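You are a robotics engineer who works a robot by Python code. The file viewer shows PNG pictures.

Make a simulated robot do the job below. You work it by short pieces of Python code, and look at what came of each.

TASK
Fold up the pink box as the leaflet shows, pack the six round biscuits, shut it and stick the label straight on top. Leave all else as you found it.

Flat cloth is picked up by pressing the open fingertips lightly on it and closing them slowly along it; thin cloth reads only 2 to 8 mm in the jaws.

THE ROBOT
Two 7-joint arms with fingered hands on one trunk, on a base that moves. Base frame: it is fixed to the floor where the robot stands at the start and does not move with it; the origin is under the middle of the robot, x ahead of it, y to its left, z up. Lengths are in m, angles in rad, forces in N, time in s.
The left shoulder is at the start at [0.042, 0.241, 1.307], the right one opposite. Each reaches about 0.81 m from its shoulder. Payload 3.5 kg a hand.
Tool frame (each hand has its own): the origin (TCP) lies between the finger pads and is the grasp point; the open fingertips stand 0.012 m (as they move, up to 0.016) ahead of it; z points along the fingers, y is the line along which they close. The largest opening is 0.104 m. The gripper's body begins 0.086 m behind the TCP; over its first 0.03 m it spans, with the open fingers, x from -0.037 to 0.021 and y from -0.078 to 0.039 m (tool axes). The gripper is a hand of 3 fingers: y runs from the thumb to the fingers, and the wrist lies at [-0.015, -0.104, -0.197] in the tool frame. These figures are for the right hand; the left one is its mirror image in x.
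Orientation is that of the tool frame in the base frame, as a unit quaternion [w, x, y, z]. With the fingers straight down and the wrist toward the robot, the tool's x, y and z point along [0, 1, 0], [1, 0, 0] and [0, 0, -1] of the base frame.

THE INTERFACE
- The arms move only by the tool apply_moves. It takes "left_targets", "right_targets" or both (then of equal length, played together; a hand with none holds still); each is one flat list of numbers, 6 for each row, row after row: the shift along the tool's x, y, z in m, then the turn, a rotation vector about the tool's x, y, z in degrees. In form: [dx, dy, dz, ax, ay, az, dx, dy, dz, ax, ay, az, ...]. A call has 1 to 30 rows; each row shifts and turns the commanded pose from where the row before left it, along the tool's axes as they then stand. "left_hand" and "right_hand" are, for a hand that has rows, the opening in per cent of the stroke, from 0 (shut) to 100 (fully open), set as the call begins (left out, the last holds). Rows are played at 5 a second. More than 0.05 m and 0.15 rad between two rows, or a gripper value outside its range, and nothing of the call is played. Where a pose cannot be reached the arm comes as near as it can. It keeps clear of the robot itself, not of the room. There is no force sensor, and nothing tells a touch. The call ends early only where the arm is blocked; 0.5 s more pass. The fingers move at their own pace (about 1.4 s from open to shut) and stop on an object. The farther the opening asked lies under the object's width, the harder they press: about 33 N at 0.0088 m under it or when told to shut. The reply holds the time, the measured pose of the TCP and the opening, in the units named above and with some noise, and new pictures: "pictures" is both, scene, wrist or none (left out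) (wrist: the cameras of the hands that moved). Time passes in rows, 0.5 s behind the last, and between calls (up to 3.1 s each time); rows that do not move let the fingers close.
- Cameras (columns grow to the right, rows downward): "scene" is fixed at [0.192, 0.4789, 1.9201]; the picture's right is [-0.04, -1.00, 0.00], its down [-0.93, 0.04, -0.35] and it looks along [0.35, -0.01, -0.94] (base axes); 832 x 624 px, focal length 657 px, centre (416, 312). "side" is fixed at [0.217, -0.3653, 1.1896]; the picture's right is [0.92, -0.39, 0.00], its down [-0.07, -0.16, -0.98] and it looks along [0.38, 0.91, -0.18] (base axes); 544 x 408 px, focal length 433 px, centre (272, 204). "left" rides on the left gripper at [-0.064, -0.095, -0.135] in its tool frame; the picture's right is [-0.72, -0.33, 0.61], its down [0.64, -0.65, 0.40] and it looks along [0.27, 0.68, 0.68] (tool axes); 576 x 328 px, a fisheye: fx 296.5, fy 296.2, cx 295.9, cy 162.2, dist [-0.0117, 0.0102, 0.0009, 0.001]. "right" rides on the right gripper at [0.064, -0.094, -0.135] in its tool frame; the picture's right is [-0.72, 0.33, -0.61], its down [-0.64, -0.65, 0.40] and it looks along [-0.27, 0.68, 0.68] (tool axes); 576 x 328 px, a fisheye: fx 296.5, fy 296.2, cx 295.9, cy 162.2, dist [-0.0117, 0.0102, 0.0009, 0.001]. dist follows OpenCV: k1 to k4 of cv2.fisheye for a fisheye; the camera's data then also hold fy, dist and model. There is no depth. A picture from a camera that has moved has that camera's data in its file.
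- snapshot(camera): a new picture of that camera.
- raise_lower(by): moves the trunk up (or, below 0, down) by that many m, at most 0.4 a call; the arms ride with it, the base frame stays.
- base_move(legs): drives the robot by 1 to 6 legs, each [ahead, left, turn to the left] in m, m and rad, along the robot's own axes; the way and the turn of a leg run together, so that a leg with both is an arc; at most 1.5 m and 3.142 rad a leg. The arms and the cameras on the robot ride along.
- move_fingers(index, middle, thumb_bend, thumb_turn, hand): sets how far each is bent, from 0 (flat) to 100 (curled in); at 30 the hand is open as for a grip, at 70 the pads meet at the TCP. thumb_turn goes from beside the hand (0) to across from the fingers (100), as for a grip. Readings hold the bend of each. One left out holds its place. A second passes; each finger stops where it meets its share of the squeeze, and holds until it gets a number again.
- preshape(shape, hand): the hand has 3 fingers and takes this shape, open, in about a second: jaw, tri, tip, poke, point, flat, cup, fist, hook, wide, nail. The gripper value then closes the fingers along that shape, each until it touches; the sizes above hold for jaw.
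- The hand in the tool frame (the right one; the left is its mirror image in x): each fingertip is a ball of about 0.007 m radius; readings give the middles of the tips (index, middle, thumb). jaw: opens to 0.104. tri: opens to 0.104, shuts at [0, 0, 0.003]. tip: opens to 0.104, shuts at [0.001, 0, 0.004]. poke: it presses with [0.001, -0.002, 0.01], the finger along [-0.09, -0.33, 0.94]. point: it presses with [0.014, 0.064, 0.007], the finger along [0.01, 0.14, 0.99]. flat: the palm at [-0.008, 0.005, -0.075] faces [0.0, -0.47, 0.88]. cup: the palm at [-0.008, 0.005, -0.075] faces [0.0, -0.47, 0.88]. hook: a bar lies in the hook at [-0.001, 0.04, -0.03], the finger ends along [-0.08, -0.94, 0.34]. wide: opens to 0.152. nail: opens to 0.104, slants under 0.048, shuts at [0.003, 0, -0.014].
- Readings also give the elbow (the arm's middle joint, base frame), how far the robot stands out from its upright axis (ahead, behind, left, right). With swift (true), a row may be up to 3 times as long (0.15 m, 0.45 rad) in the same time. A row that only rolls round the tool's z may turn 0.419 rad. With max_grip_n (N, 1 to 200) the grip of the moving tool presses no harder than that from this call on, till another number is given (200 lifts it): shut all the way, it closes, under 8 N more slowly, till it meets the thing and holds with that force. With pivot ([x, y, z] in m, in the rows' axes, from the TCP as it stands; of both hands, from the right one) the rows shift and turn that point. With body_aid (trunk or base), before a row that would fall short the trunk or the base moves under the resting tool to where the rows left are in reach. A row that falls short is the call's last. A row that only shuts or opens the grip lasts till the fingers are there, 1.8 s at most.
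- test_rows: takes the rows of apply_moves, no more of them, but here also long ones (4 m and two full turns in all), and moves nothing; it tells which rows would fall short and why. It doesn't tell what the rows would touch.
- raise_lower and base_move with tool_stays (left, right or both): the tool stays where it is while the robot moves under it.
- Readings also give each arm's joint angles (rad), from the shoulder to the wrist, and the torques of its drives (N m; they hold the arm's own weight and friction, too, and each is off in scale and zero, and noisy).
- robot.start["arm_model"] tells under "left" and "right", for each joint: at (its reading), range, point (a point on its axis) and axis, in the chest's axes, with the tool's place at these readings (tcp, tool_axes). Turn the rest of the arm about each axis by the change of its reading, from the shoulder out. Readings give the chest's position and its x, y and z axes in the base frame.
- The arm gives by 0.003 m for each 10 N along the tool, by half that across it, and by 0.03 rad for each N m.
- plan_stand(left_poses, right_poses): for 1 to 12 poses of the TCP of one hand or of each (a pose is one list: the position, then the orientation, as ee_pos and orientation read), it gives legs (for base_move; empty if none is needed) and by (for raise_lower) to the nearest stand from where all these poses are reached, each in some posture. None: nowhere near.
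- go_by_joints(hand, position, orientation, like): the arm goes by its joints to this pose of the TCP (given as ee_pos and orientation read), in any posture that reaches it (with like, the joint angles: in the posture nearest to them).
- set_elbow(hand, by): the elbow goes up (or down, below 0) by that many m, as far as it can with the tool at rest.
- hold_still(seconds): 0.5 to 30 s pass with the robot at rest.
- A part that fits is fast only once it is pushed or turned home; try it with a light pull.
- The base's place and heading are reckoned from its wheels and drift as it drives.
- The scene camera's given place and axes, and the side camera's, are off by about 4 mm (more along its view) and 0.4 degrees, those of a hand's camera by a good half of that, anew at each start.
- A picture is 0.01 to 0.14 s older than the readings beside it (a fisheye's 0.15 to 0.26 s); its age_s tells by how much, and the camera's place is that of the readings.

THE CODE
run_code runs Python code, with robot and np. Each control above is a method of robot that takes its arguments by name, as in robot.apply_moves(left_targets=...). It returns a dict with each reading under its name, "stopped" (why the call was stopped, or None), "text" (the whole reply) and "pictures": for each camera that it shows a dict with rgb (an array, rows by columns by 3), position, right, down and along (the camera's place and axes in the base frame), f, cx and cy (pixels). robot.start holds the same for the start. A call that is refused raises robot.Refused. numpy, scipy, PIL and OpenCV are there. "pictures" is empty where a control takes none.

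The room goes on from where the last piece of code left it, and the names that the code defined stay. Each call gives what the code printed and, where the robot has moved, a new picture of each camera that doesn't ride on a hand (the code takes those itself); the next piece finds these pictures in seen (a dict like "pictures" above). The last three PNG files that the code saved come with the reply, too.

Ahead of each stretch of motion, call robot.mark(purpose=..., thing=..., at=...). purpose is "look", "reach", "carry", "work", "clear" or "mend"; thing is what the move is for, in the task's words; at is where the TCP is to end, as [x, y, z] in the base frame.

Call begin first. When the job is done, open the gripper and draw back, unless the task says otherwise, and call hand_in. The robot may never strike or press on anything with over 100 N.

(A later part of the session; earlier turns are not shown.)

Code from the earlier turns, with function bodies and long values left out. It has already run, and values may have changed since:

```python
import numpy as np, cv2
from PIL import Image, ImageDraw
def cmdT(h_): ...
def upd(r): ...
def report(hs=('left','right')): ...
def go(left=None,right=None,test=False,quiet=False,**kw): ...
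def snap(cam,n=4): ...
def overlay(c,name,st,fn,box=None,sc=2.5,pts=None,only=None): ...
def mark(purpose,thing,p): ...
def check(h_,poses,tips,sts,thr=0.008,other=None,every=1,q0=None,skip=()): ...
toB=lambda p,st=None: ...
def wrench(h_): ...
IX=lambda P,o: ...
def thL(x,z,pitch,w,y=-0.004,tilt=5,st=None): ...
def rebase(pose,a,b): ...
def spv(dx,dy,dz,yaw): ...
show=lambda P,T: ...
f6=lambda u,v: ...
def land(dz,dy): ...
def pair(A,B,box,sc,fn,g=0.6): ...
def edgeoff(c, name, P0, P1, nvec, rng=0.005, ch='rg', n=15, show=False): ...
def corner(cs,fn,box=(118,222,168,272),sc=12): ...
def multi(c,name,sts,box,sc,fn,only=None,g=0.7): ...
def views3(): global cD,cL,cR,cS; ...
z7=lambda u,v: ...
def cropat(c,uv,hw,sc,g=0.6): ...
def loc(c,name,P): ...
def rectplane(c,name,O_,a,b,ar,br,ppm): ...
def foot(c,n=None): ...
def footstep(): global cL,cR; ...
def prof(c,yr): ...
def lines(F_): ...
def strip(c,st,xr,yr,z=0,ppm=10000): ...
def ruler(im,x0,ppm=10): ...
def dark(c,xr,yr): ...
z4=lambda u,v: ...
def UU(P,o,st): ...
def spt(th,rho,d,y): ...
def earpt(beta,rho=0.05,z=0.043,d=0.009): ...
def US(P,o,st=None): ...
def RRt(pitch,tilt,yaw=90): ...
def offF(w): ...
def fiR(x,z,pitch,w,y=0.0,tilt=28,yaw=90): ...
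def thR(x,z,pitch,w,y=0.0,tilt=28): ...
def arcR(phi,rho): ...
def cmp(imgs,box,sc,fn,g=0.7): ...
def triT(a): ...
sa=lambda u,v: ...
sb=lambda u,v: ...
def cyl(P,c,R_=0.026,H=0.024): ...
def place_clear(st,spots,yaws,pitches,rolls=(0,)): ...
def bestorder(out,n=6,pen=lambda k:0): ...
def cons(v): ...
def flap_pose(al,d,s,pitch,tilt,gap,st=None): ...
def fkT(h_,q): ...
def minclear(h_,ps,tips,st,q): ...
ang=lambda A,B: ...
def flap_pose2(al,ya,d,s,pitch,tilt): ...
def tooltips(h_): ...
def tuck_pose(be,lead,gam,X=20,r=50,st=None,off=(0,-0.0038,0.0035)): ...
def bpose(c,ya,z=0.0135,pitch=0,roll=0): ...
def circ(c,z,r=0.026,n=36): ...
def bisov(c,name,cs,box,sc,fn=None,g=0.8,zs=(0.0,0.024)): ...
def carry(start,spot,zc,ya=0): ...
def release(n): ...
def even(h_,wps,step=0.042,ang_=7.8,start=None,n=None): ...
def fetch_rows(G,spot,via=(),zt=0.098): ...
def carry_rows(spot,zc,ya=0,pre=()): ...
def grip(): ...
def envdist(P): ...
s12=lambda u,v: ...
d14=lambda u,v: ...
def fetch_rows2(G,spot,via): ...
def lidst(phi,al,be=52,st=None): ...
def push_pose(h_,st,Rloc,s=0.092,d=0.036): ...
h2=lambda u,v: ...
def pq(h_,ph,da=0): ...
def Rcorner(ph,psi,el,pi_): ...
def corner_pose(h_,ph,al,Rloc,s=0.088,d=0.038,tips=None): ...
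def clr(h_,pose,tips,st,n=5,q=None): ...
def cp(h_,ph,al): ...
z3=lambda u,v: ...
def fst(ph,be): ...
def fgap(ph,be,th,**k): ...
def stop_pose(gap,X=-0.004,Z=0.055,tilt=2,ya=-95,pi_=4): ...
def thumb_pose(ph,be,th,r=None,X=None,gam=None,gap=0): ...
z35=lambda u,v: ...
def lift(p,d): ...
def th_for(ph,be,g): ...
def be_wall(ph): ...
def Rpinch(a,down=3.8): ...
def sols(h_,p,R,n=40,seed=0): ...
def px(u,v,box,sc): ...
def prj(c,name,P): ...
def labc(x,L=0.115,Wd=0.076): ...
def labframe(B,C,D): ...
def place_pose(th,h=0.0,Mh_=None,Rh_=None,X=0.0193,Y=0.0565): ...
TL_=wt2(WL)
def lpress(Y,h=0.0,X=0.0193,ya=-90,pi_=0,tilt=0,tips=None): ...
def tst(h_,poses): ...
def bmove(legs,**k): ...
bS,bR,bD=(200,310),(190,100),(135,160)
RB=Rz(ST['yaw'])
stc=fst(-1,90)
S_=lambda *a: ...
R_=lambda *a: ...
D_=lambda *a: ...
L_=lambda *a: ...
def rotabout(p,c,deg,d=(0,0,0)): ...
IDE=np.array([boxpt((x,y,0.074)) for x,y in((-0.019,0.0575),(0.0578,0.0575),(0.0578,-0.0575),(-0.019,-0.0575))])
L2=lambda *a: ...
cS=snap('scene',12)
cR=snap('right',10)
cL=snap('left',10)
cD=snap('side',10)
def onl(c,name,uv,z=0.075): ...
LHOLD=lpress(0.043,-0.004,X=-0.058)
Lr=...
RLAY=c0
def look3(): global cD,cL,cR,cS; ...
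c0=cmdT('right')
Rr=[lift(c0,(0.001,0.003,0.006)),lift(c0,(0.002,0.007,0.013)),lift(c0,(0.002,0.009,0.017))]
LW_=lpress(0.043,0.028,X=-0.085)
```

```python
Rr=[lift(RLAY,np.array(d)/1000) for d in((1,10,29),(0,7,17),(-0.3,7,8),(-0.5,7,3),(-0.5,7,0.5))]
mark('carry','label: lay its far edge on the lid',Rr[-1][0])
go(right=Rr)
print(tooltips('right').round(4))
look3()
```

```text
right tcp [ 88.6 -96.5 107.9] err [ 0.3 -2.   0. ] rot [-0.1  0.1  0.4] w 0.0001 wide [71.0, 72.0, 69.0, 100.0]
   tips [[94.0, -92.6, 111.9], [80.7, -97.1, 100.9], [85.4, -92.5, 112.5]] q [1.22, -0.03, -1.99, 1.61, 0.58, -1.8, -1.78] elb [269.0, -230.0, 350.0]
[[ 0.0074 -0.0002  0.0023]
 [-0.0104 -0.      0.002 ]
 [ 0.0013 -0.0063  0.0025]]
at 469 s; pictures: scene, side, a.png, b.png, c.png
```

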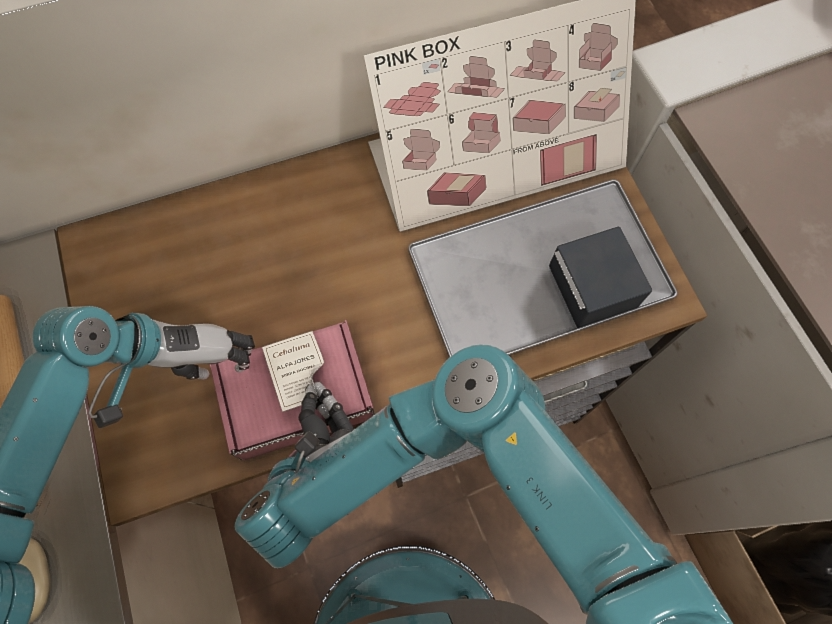

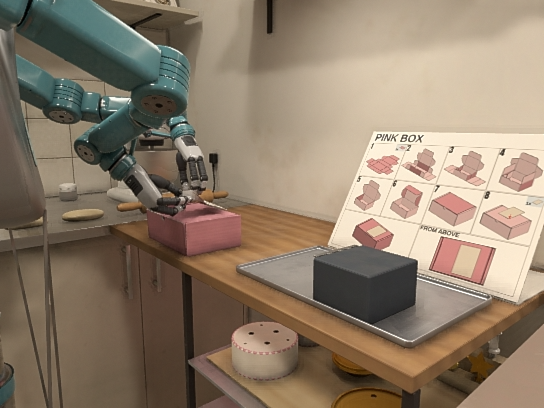

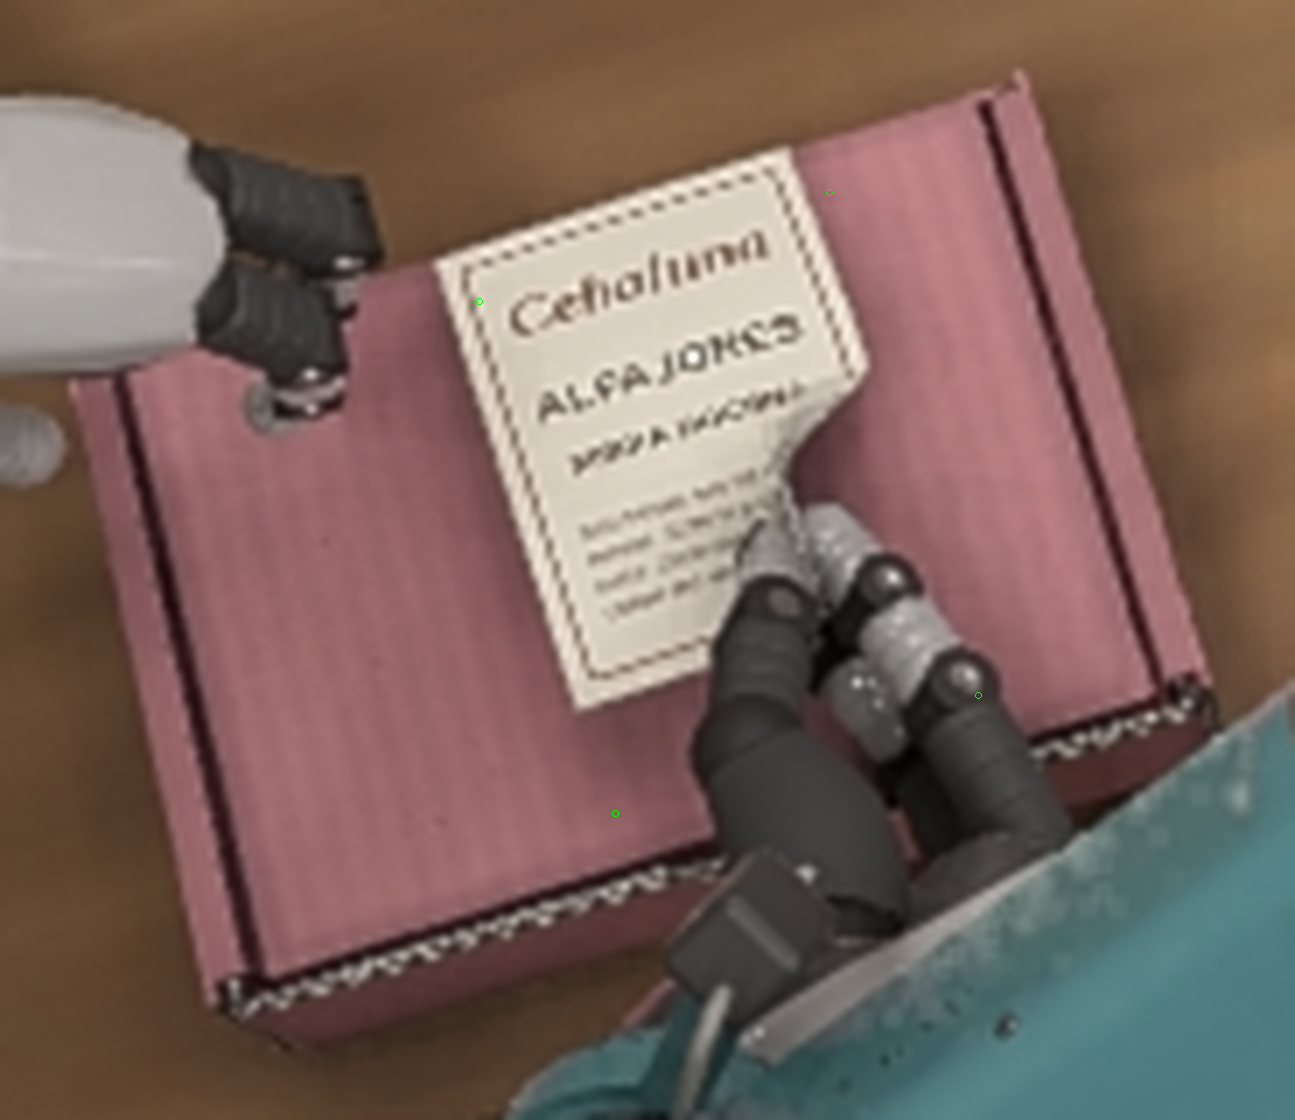

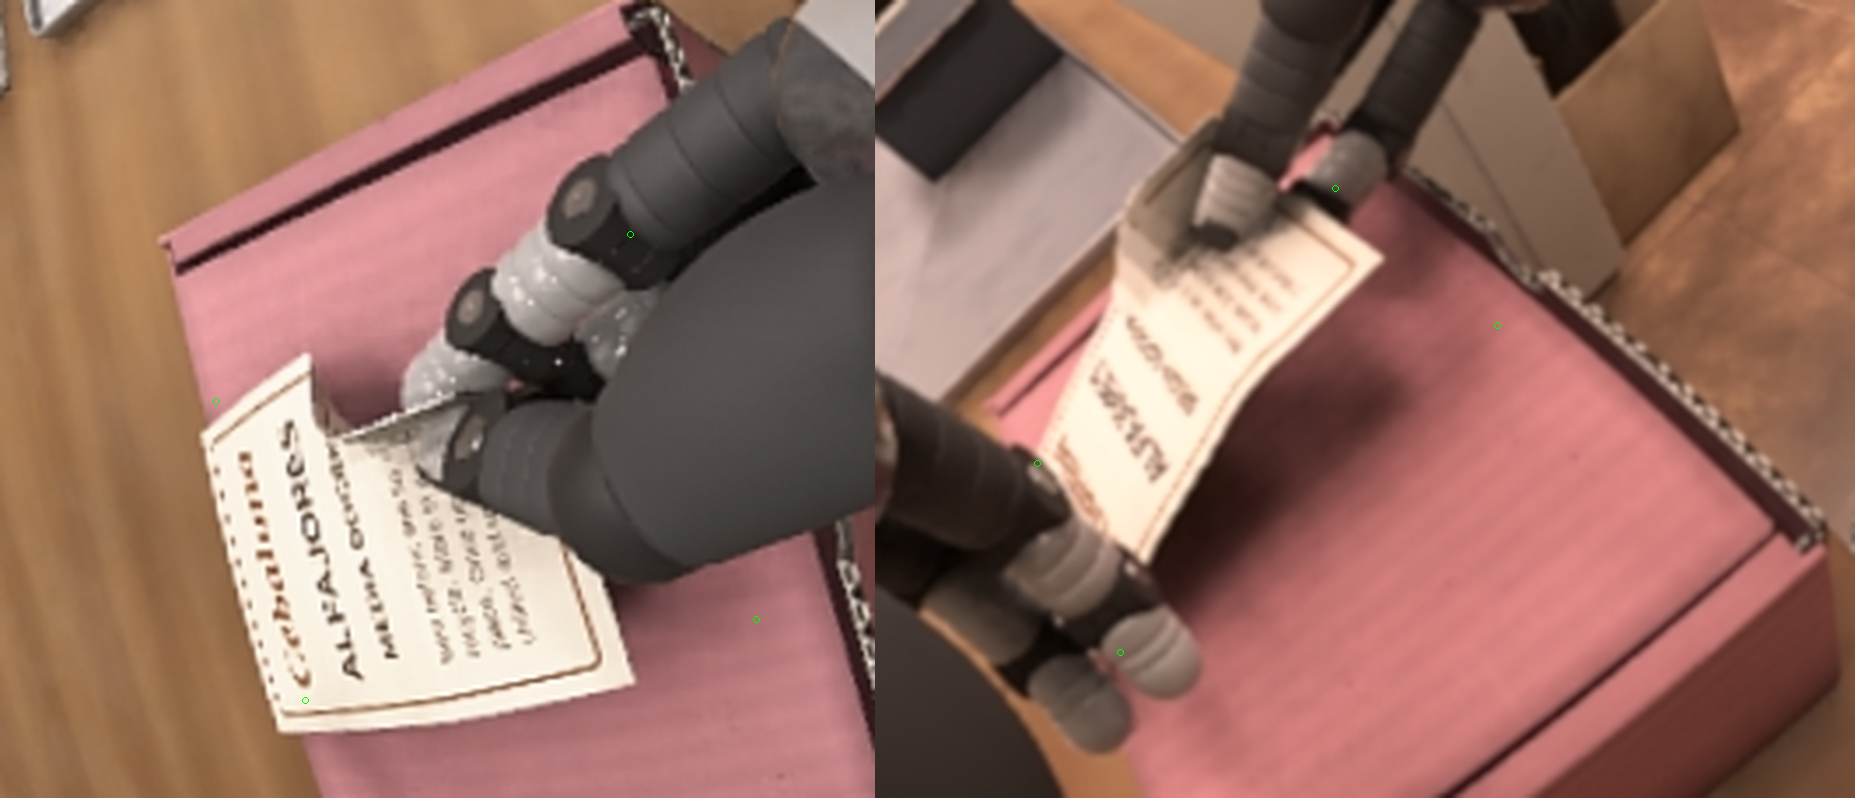

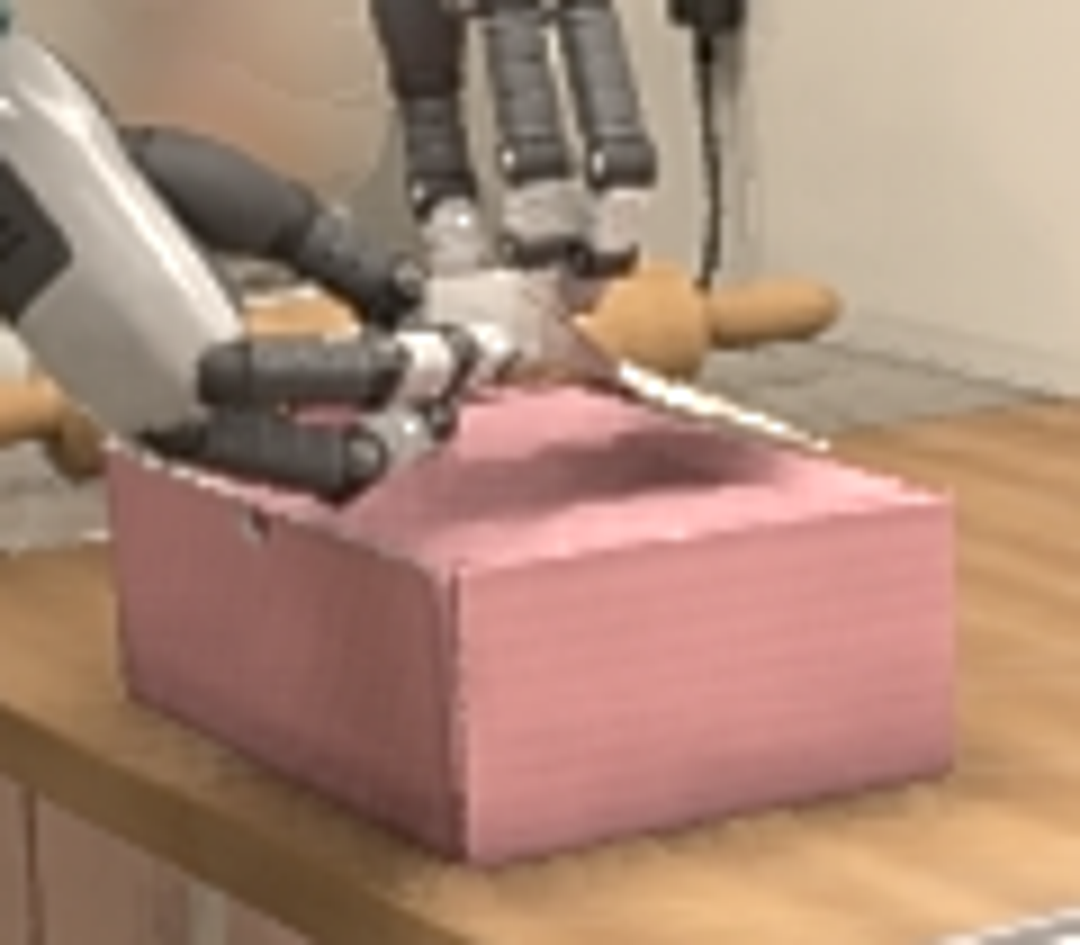

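```python
R3=lambda *a:(cR,'right',px(*a,(150,100),3.5));L3=lambda u,v:(cL,'left',px(u-875,v,(220,0),3.5))
print('B',np.round(toB(triT([S_(790,146),D_(832,446)])[0]/1000)*1000,1))
for z in(0.076,0.08): print(z,'B',onl(*S_(790,146),z),'C',onl(*S_(434,259),z))
print('D',np.round(toB(triT([S_(576,713),L3(1385,257)])[0]/1000)*1000,1),'K',np.round(toB(triT([S_(872,364),L3(1113,290)])[0]/1000)*1000,1))
print('first try D',np.round(toB(triT([(cS,'scene',px(590,753,bS,7))]+[(cS,'scene',px(590,753,bS,7))])[0]/1000)*1000,1) if 0 else onl(*S_(590,753),0.107),'now',onl(*S_(576,713),0.107))
```

```text
B [52.5 68.1 78. ]
0.076 B [52.7, 69.5, 76.0] C [-25.7, 69.0, 76.0]
0.08 B [52.9, 68.0, 80.0] C [-25.2, 67.4, 80.0]
D [-17.2 -45.3 109.3] K [57.3  7.4 99.6]
first try D [-16.6, -52.4, 107.0] now [-17.2, -43.7, 107.0]
at 469 s; pictures: none, as the robot has not moved
```

```python
c0=cmdT('right')
R3_=rotabout(c0,c0[0],-1.0,RB@np.array([0.0025,-0.0005,0.0]))
YP=0.0525
Lr=[lpress(0.046,0.03,X=-0.06),lpress(0.049,0.03,X=-0.025),lpress(0.052,0.028,X=0.005),lpress(YP,0.023,X=0.0183)]+[lpress(YP,h_,X=0.0183) for h_ in(0.017,0.010,0.004,-0.001,-0.004)]
Rr=even('right',[R3_],n=2)+[R3_]*7
print(tst('left',Lr))
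mark('work','label: press its far end onto the lid',Lr[-1][0])
go(left=Lr,right=Rr)
print(tooltips('right').round(4),wrench('left')[0])
cS=snap('scene',12);cR=snap('right',10);cL=snap('left',10);cD=snap('side',10)
overlay(cS,'scene',None,'a.png',(200,310,385,470),7,pts=IDE)
overlay(cR,'right',None,'b.png',(190,100,400,328),5,pts=IDE)
overlay(cL,'left',None,'c.png',(200,0,520,328),3.5,pts=IDE)
```

```text
every row is in reach
left tcp [ 78.1 -12.7  85.9] err [ 0.8 -0.8  3.6] rot [ 0.1 -0.1  0.3] w 0.037 wide [57.0, 56.0, 55.0, 100.0]
   tips [[102.5, -19.1, 81.6], [103.4, -3.7, 82.0], [51.9, -12.4, 83.1]] q [1.11, 0.03, -1.13, 0.69, 1.54, -1.12, -1.18] elb [-161.0, -234.0, 337.0]
right tcp [ 91.  -96.9 107.9] err [ 0.3 -1.7  0. ] rot [-0.2 -0.2  0.6] w 0.0001 wide [71.0, 72.0, 69.0, 100.0]
   tips [[96.7, -93.0, 111.6], [82.9, -96.0, 100.3], [86.5, -94.0, 111.8]] q [1.22, -0.03, -1.99, 1.6, 0.59, -1.8, -1.77] elb [269.0, -233.0, 348.0]
[[ 0.0074  0.0002  0.0024]
 [-0.0106 -0.      0.0034]
 [-0.0004 -0.0064  0.0015]] [ 0.6  1.6 -8.5]
at 471 s; pictures: scene, side, a.png, b.png, c.png
```

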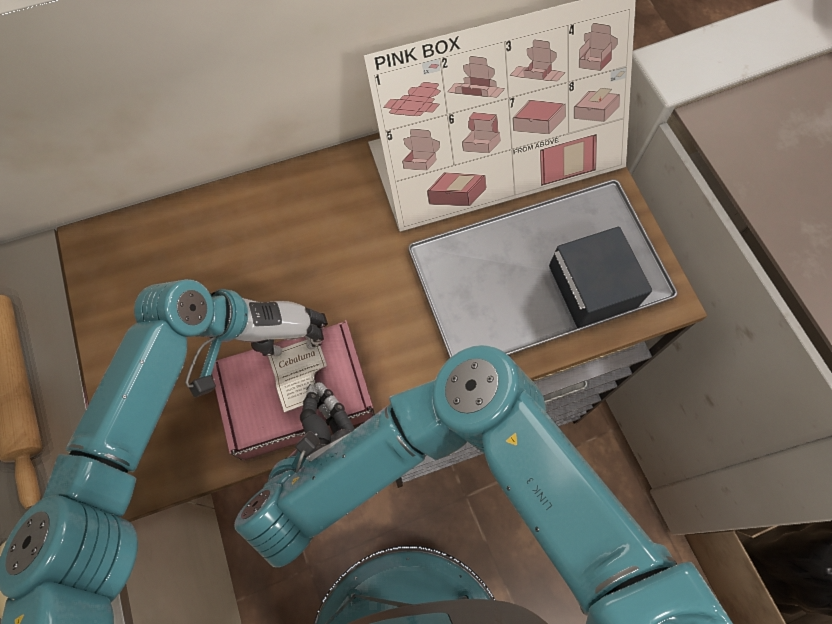

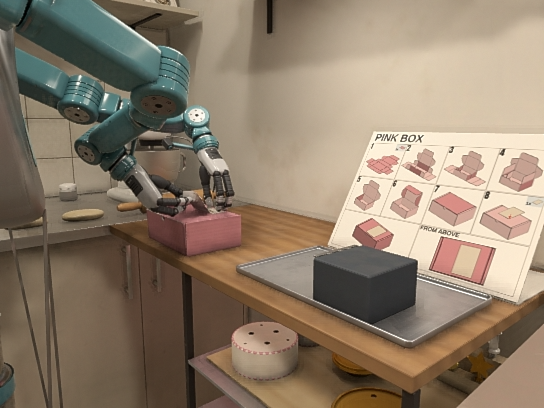

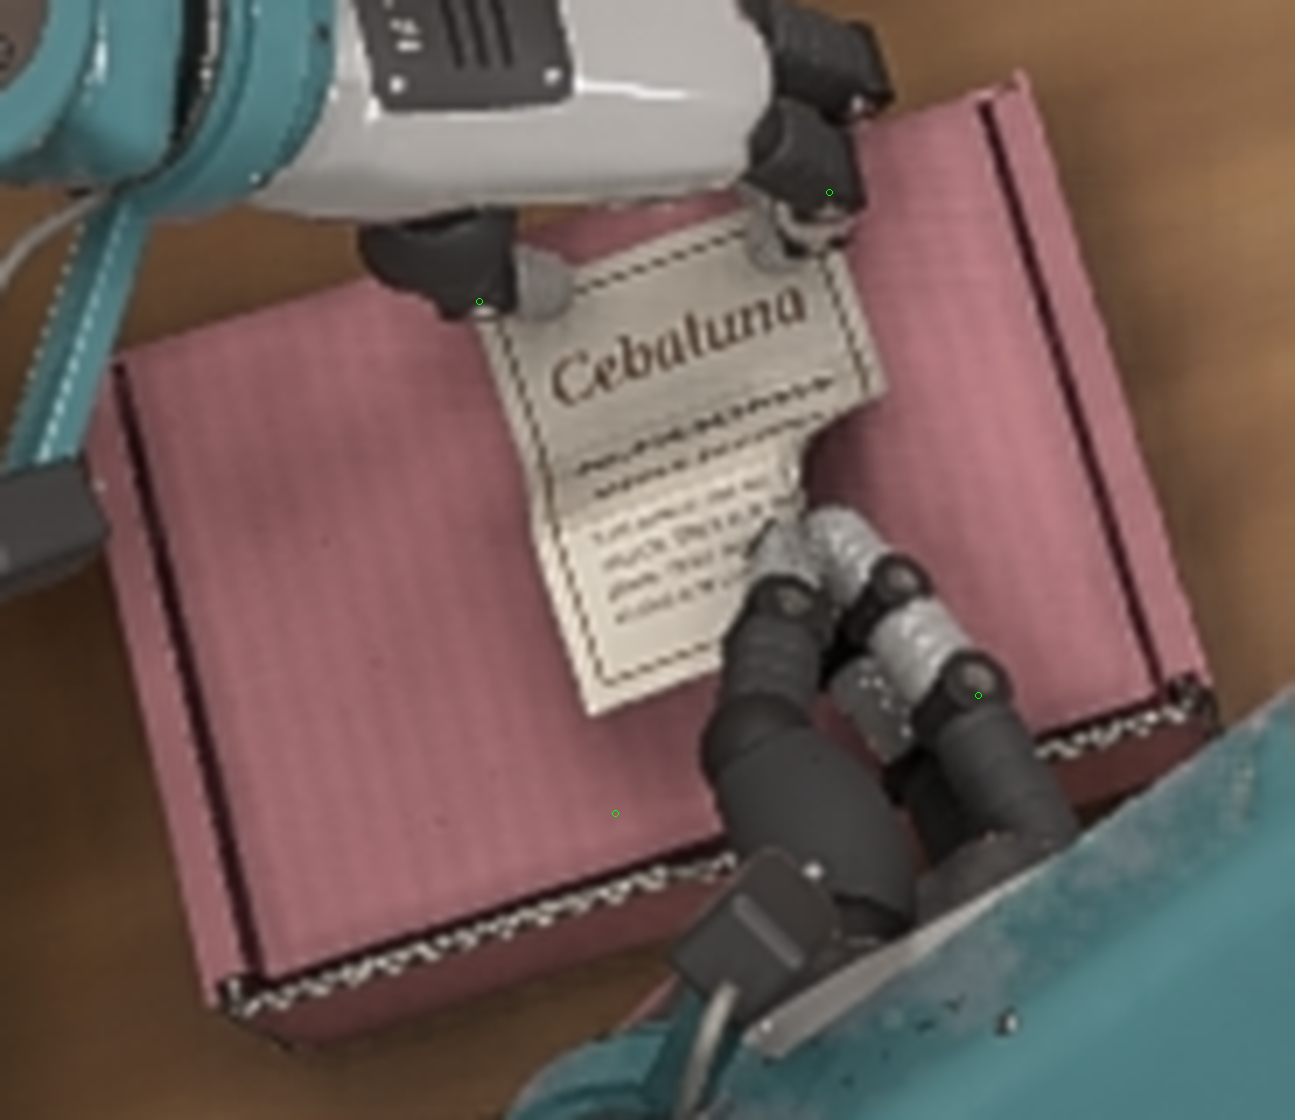

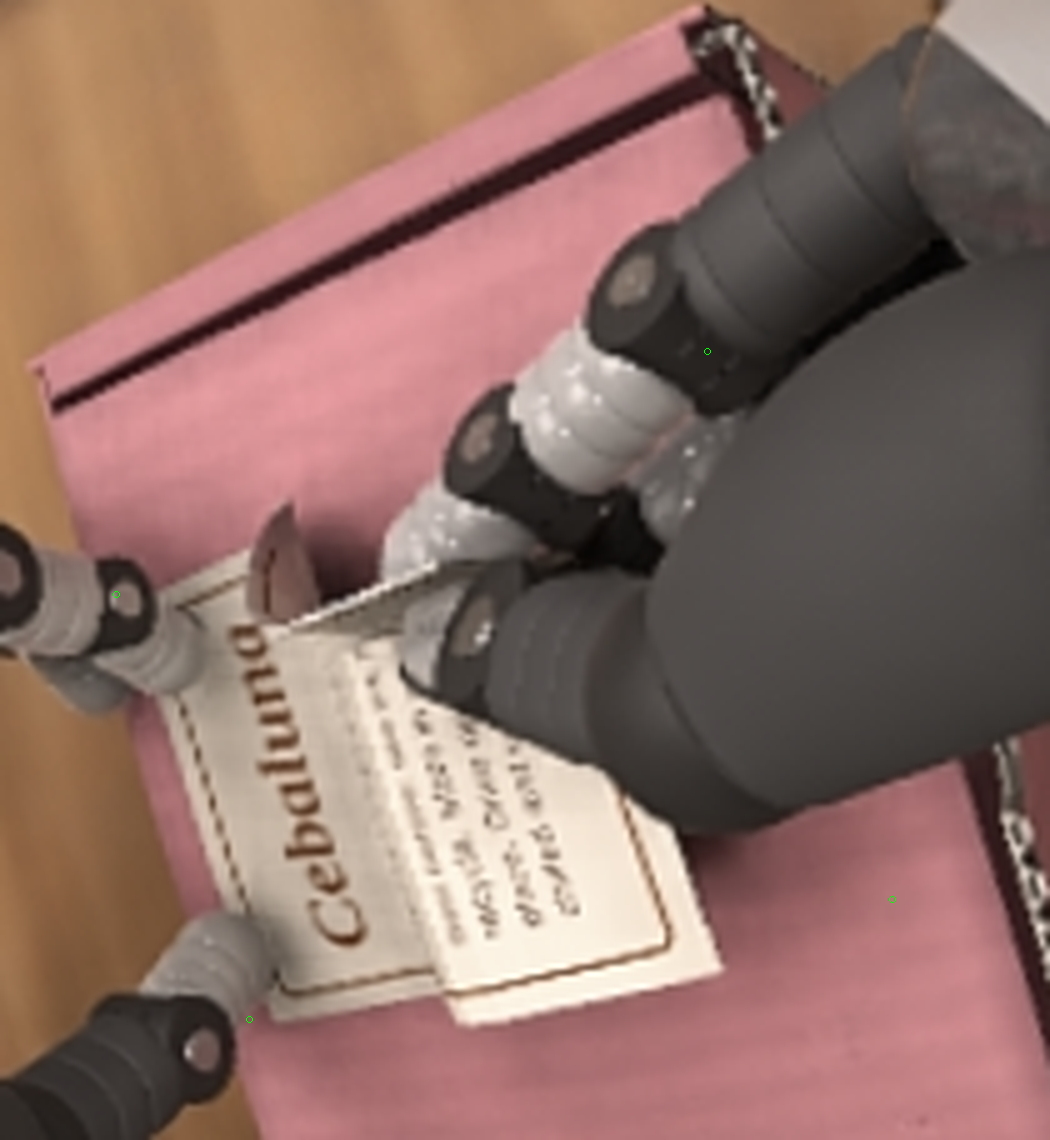

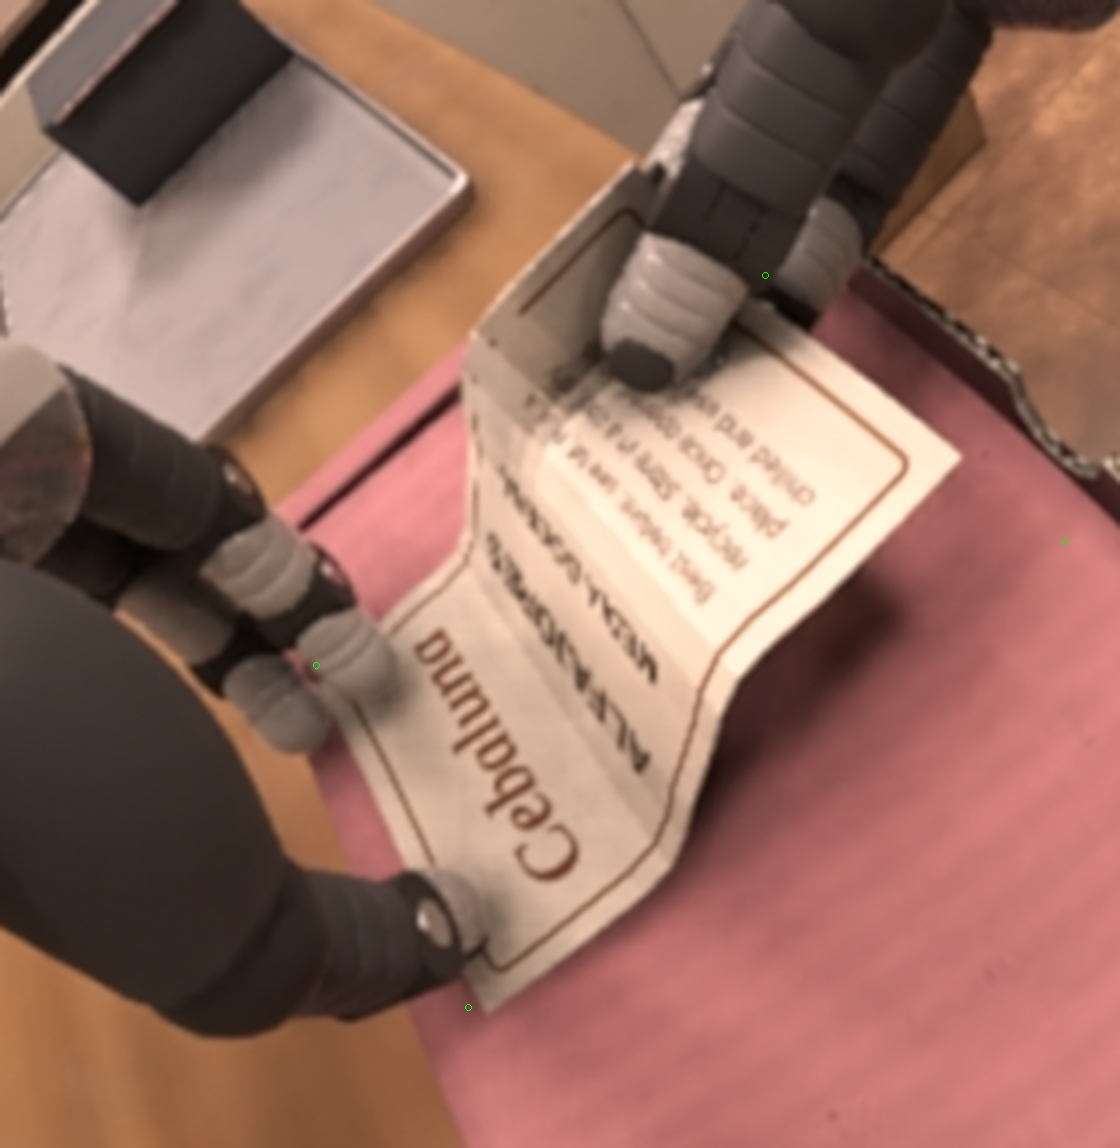

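```python
print('S far edge',[onl(*S_(*p)) for p in((575,269),(752,209))],'left edge',[onl(*S_(*p)) for p in((478,322),(520,468))],'right edge',[onl(*S_(*p)) for p in((842,250),(884,380))])
print('L',[onl(*L2(*p)) for p in((485,1016),(667,880),(335,712),(405,865),(382,622),(450,560))])
mark('clear','label: let go of its near end',cmdT('right')[0])
upd(robot.move_fingers(hand='right',thumb_bend=55,index=64,middle=70));report(('right',));print(tooltips('right').round(4))
look3()
```

```text
S far edge [[2.0, 57.7, 75.0], [41.2, 58.7, 75.0]] left edge [[-20.3, 52.8, 75.0], [-19.7, 19.0, 75.0]] right edge [[57.0, 43.8, 75.0], [57.7, 13.3, 75.0]]
L [[-22.1, 55.0, 75.0], [-20.2, 19.3, 75.0], [44.8, 57.3, 75.0], [8.9, 56.9, 75.0], [54.5, 40.5, 75.0], [55.2, 22.8, 75.0]]
right tcp [ 89.5 -98.3 109.4] err [-1.2 -3.2  1.5] rot [ 0.1 -0.1  0.6] w 0.0246 fingers [61.0, 71.0, 56.0, 100.0]
   tips [[107.3, -94.4, 103.8], [82.2, -96.1, 100.0], [73.7, -89.6, 126.0]] q [1.22, -0.03, -1.99, 1.6, 0.59, -1.8, -1.77] elb [269.0, -232.0, 349.0]
[[ 0.0108  0.0148  0.0051]
 [-0.0108  0.0015  0.0052]
 [ 0.0001 -0.0243  0.0033]]
at 472 s; pictures: scene, side, a.png, b.png, c.png
```

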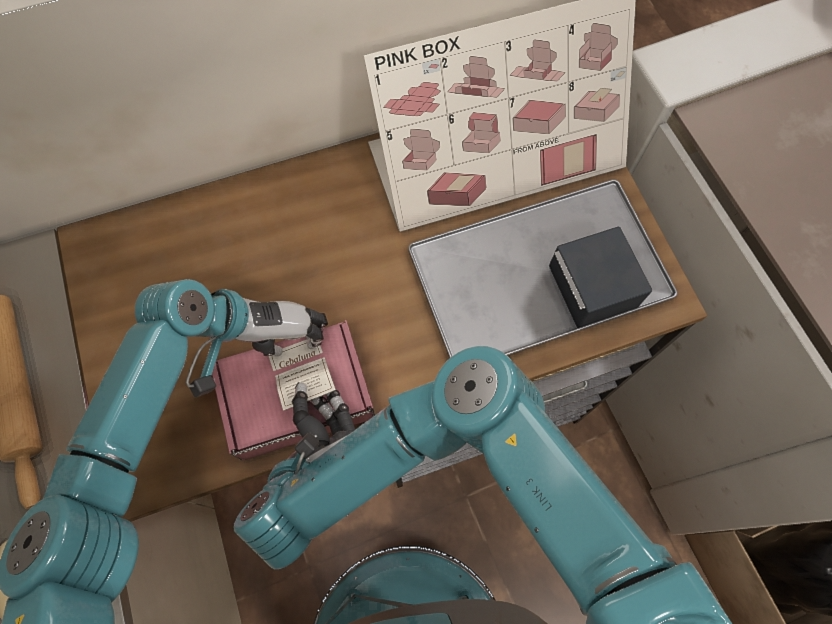

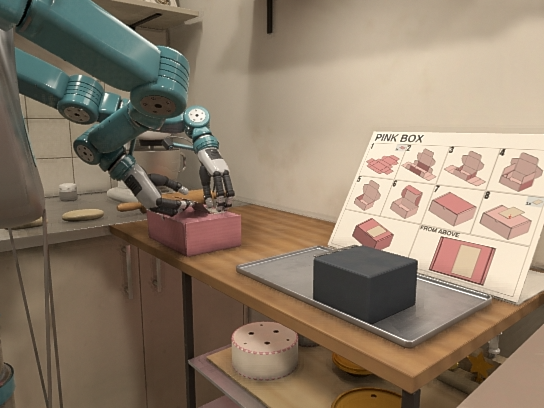

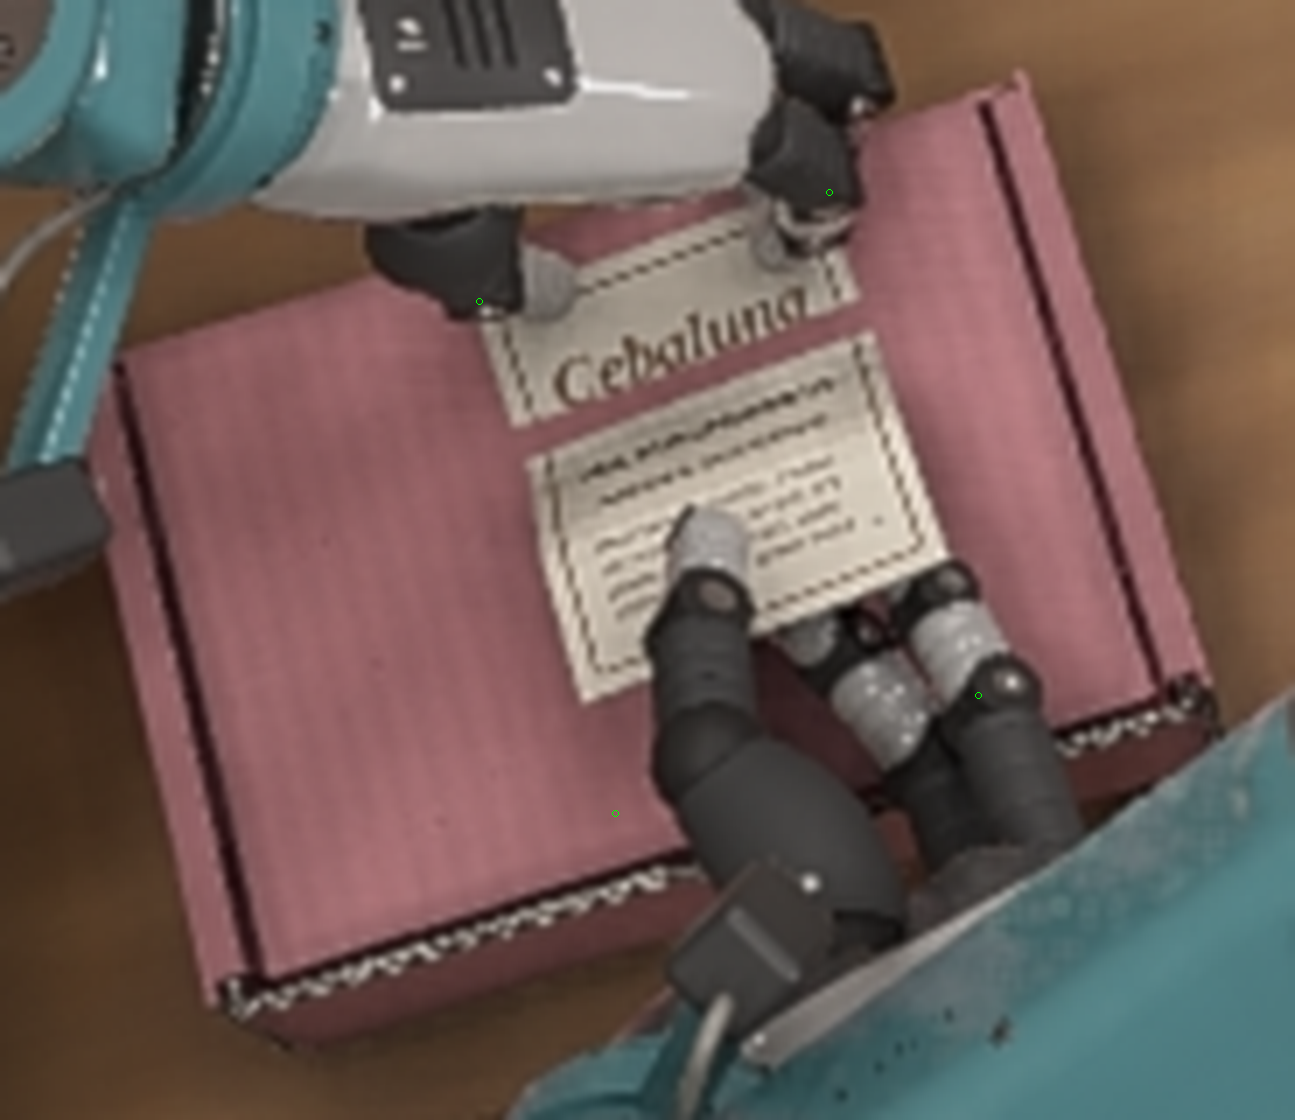

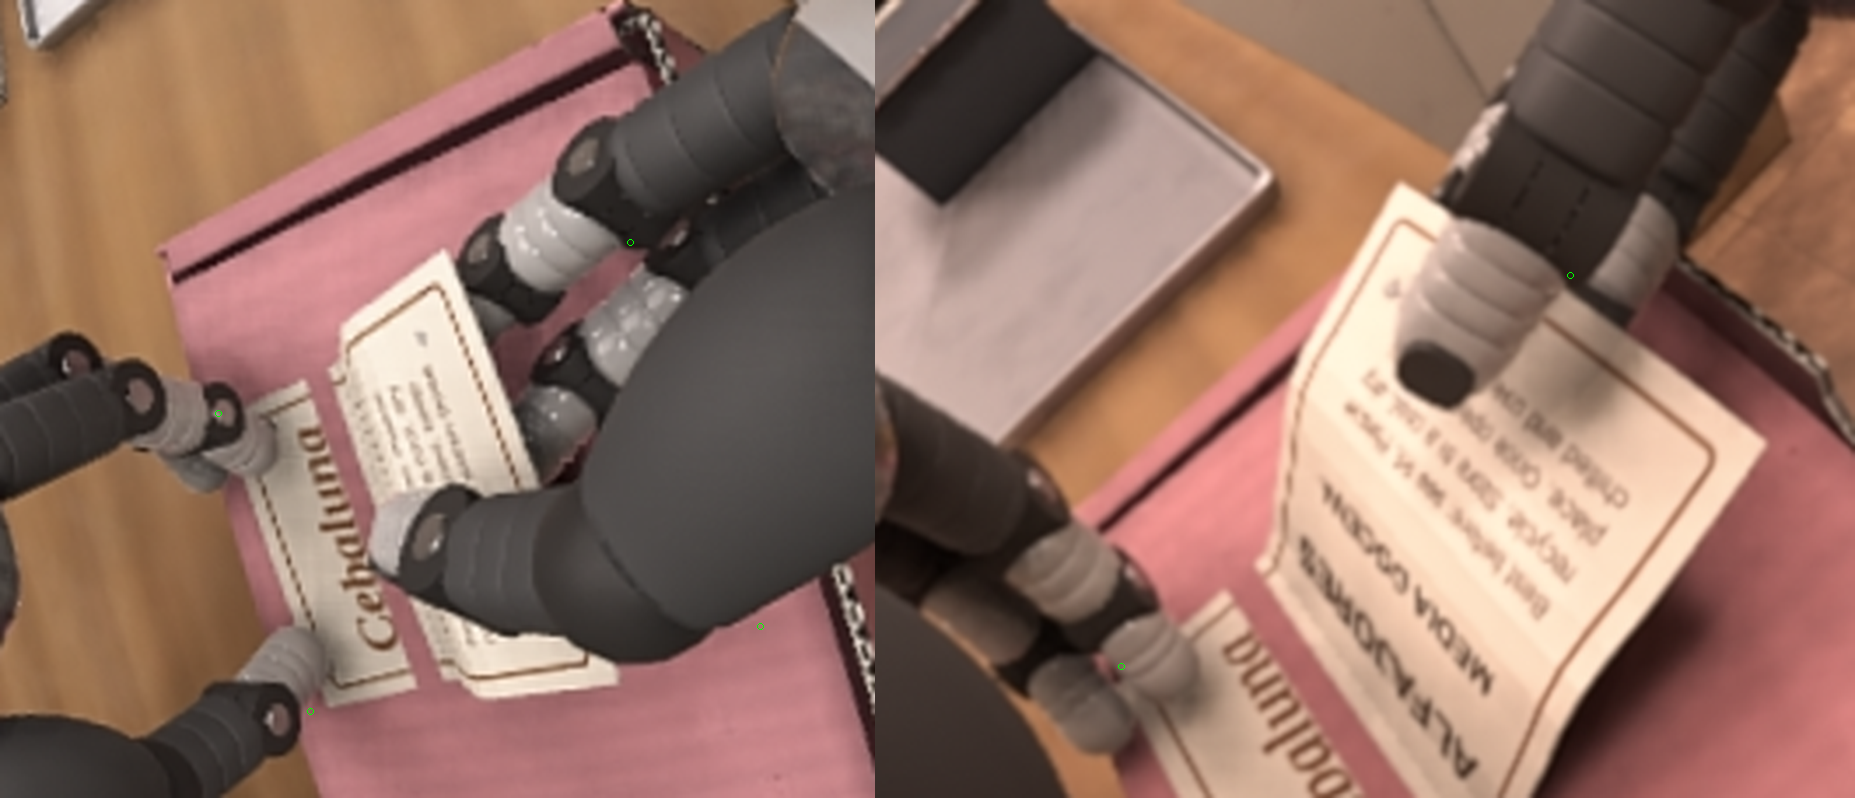

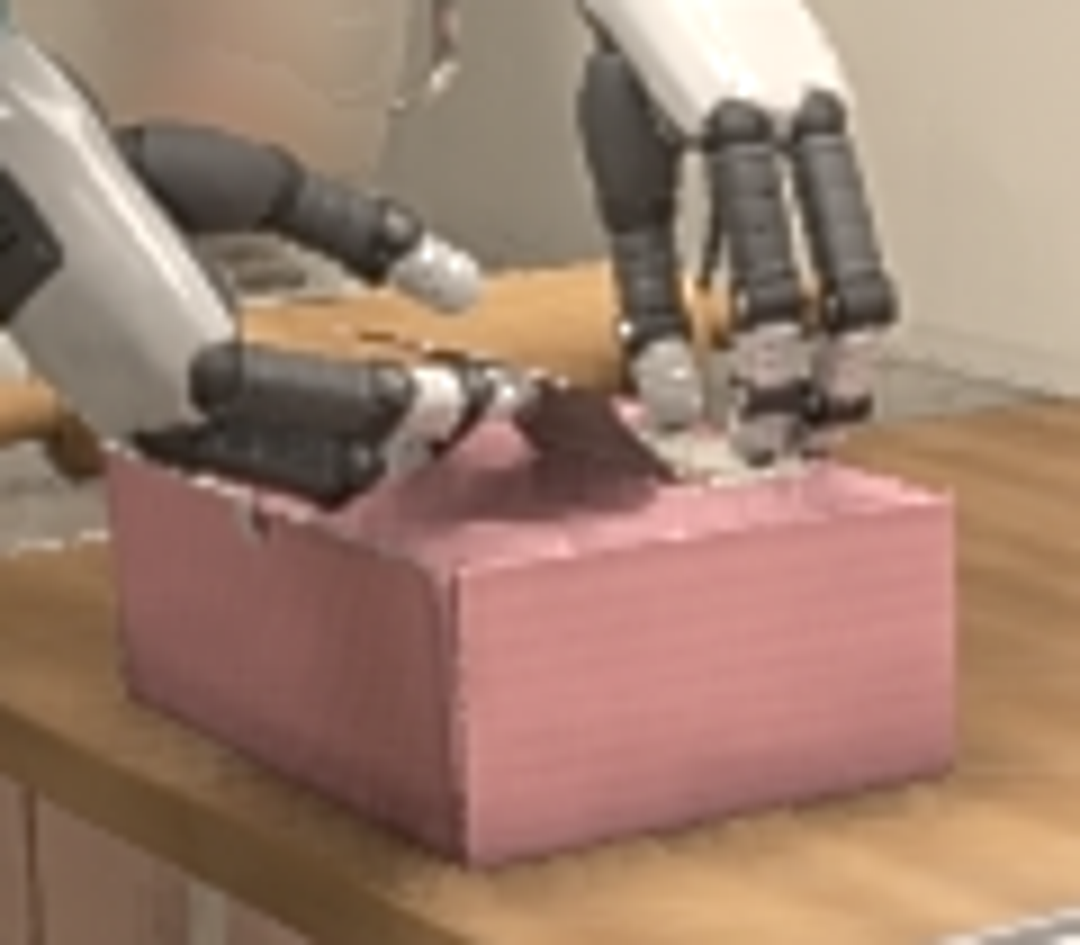

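```python
c0=cmdT('right')
Rr=[lift(c0,np.array(d)/1000) for d in((0,-7,2),(1,-17,3),(3,-29,4),(10,-40,6),(24,-48,10))]
print(tst('right',Rr))
mark('clear','label: slide the fingers out from under it',Rr[-1][0])
go(right=Rr)
look3()
```

```text
every row is in reach
right tcp [ 115.1 -144.6  119.9] err [ 0.4 -1.4  2. ] rot [-0.  -0.1  0.5] w 0.0276 fingers [64.0, 70.0, 55.0, 100.0]
   tips [[129.7, -142.4, 111.8], [111.4, -145.0, 107.0], [98.2, -135.4, 138.8]] q [1.21, 0.04, -2.01, 1.83, 0.58, -1.94, -1.66] elb [290.0, -231.0, 345.0]
at 474 s; pictures: scene, side, a.png, b.png, c.png
```

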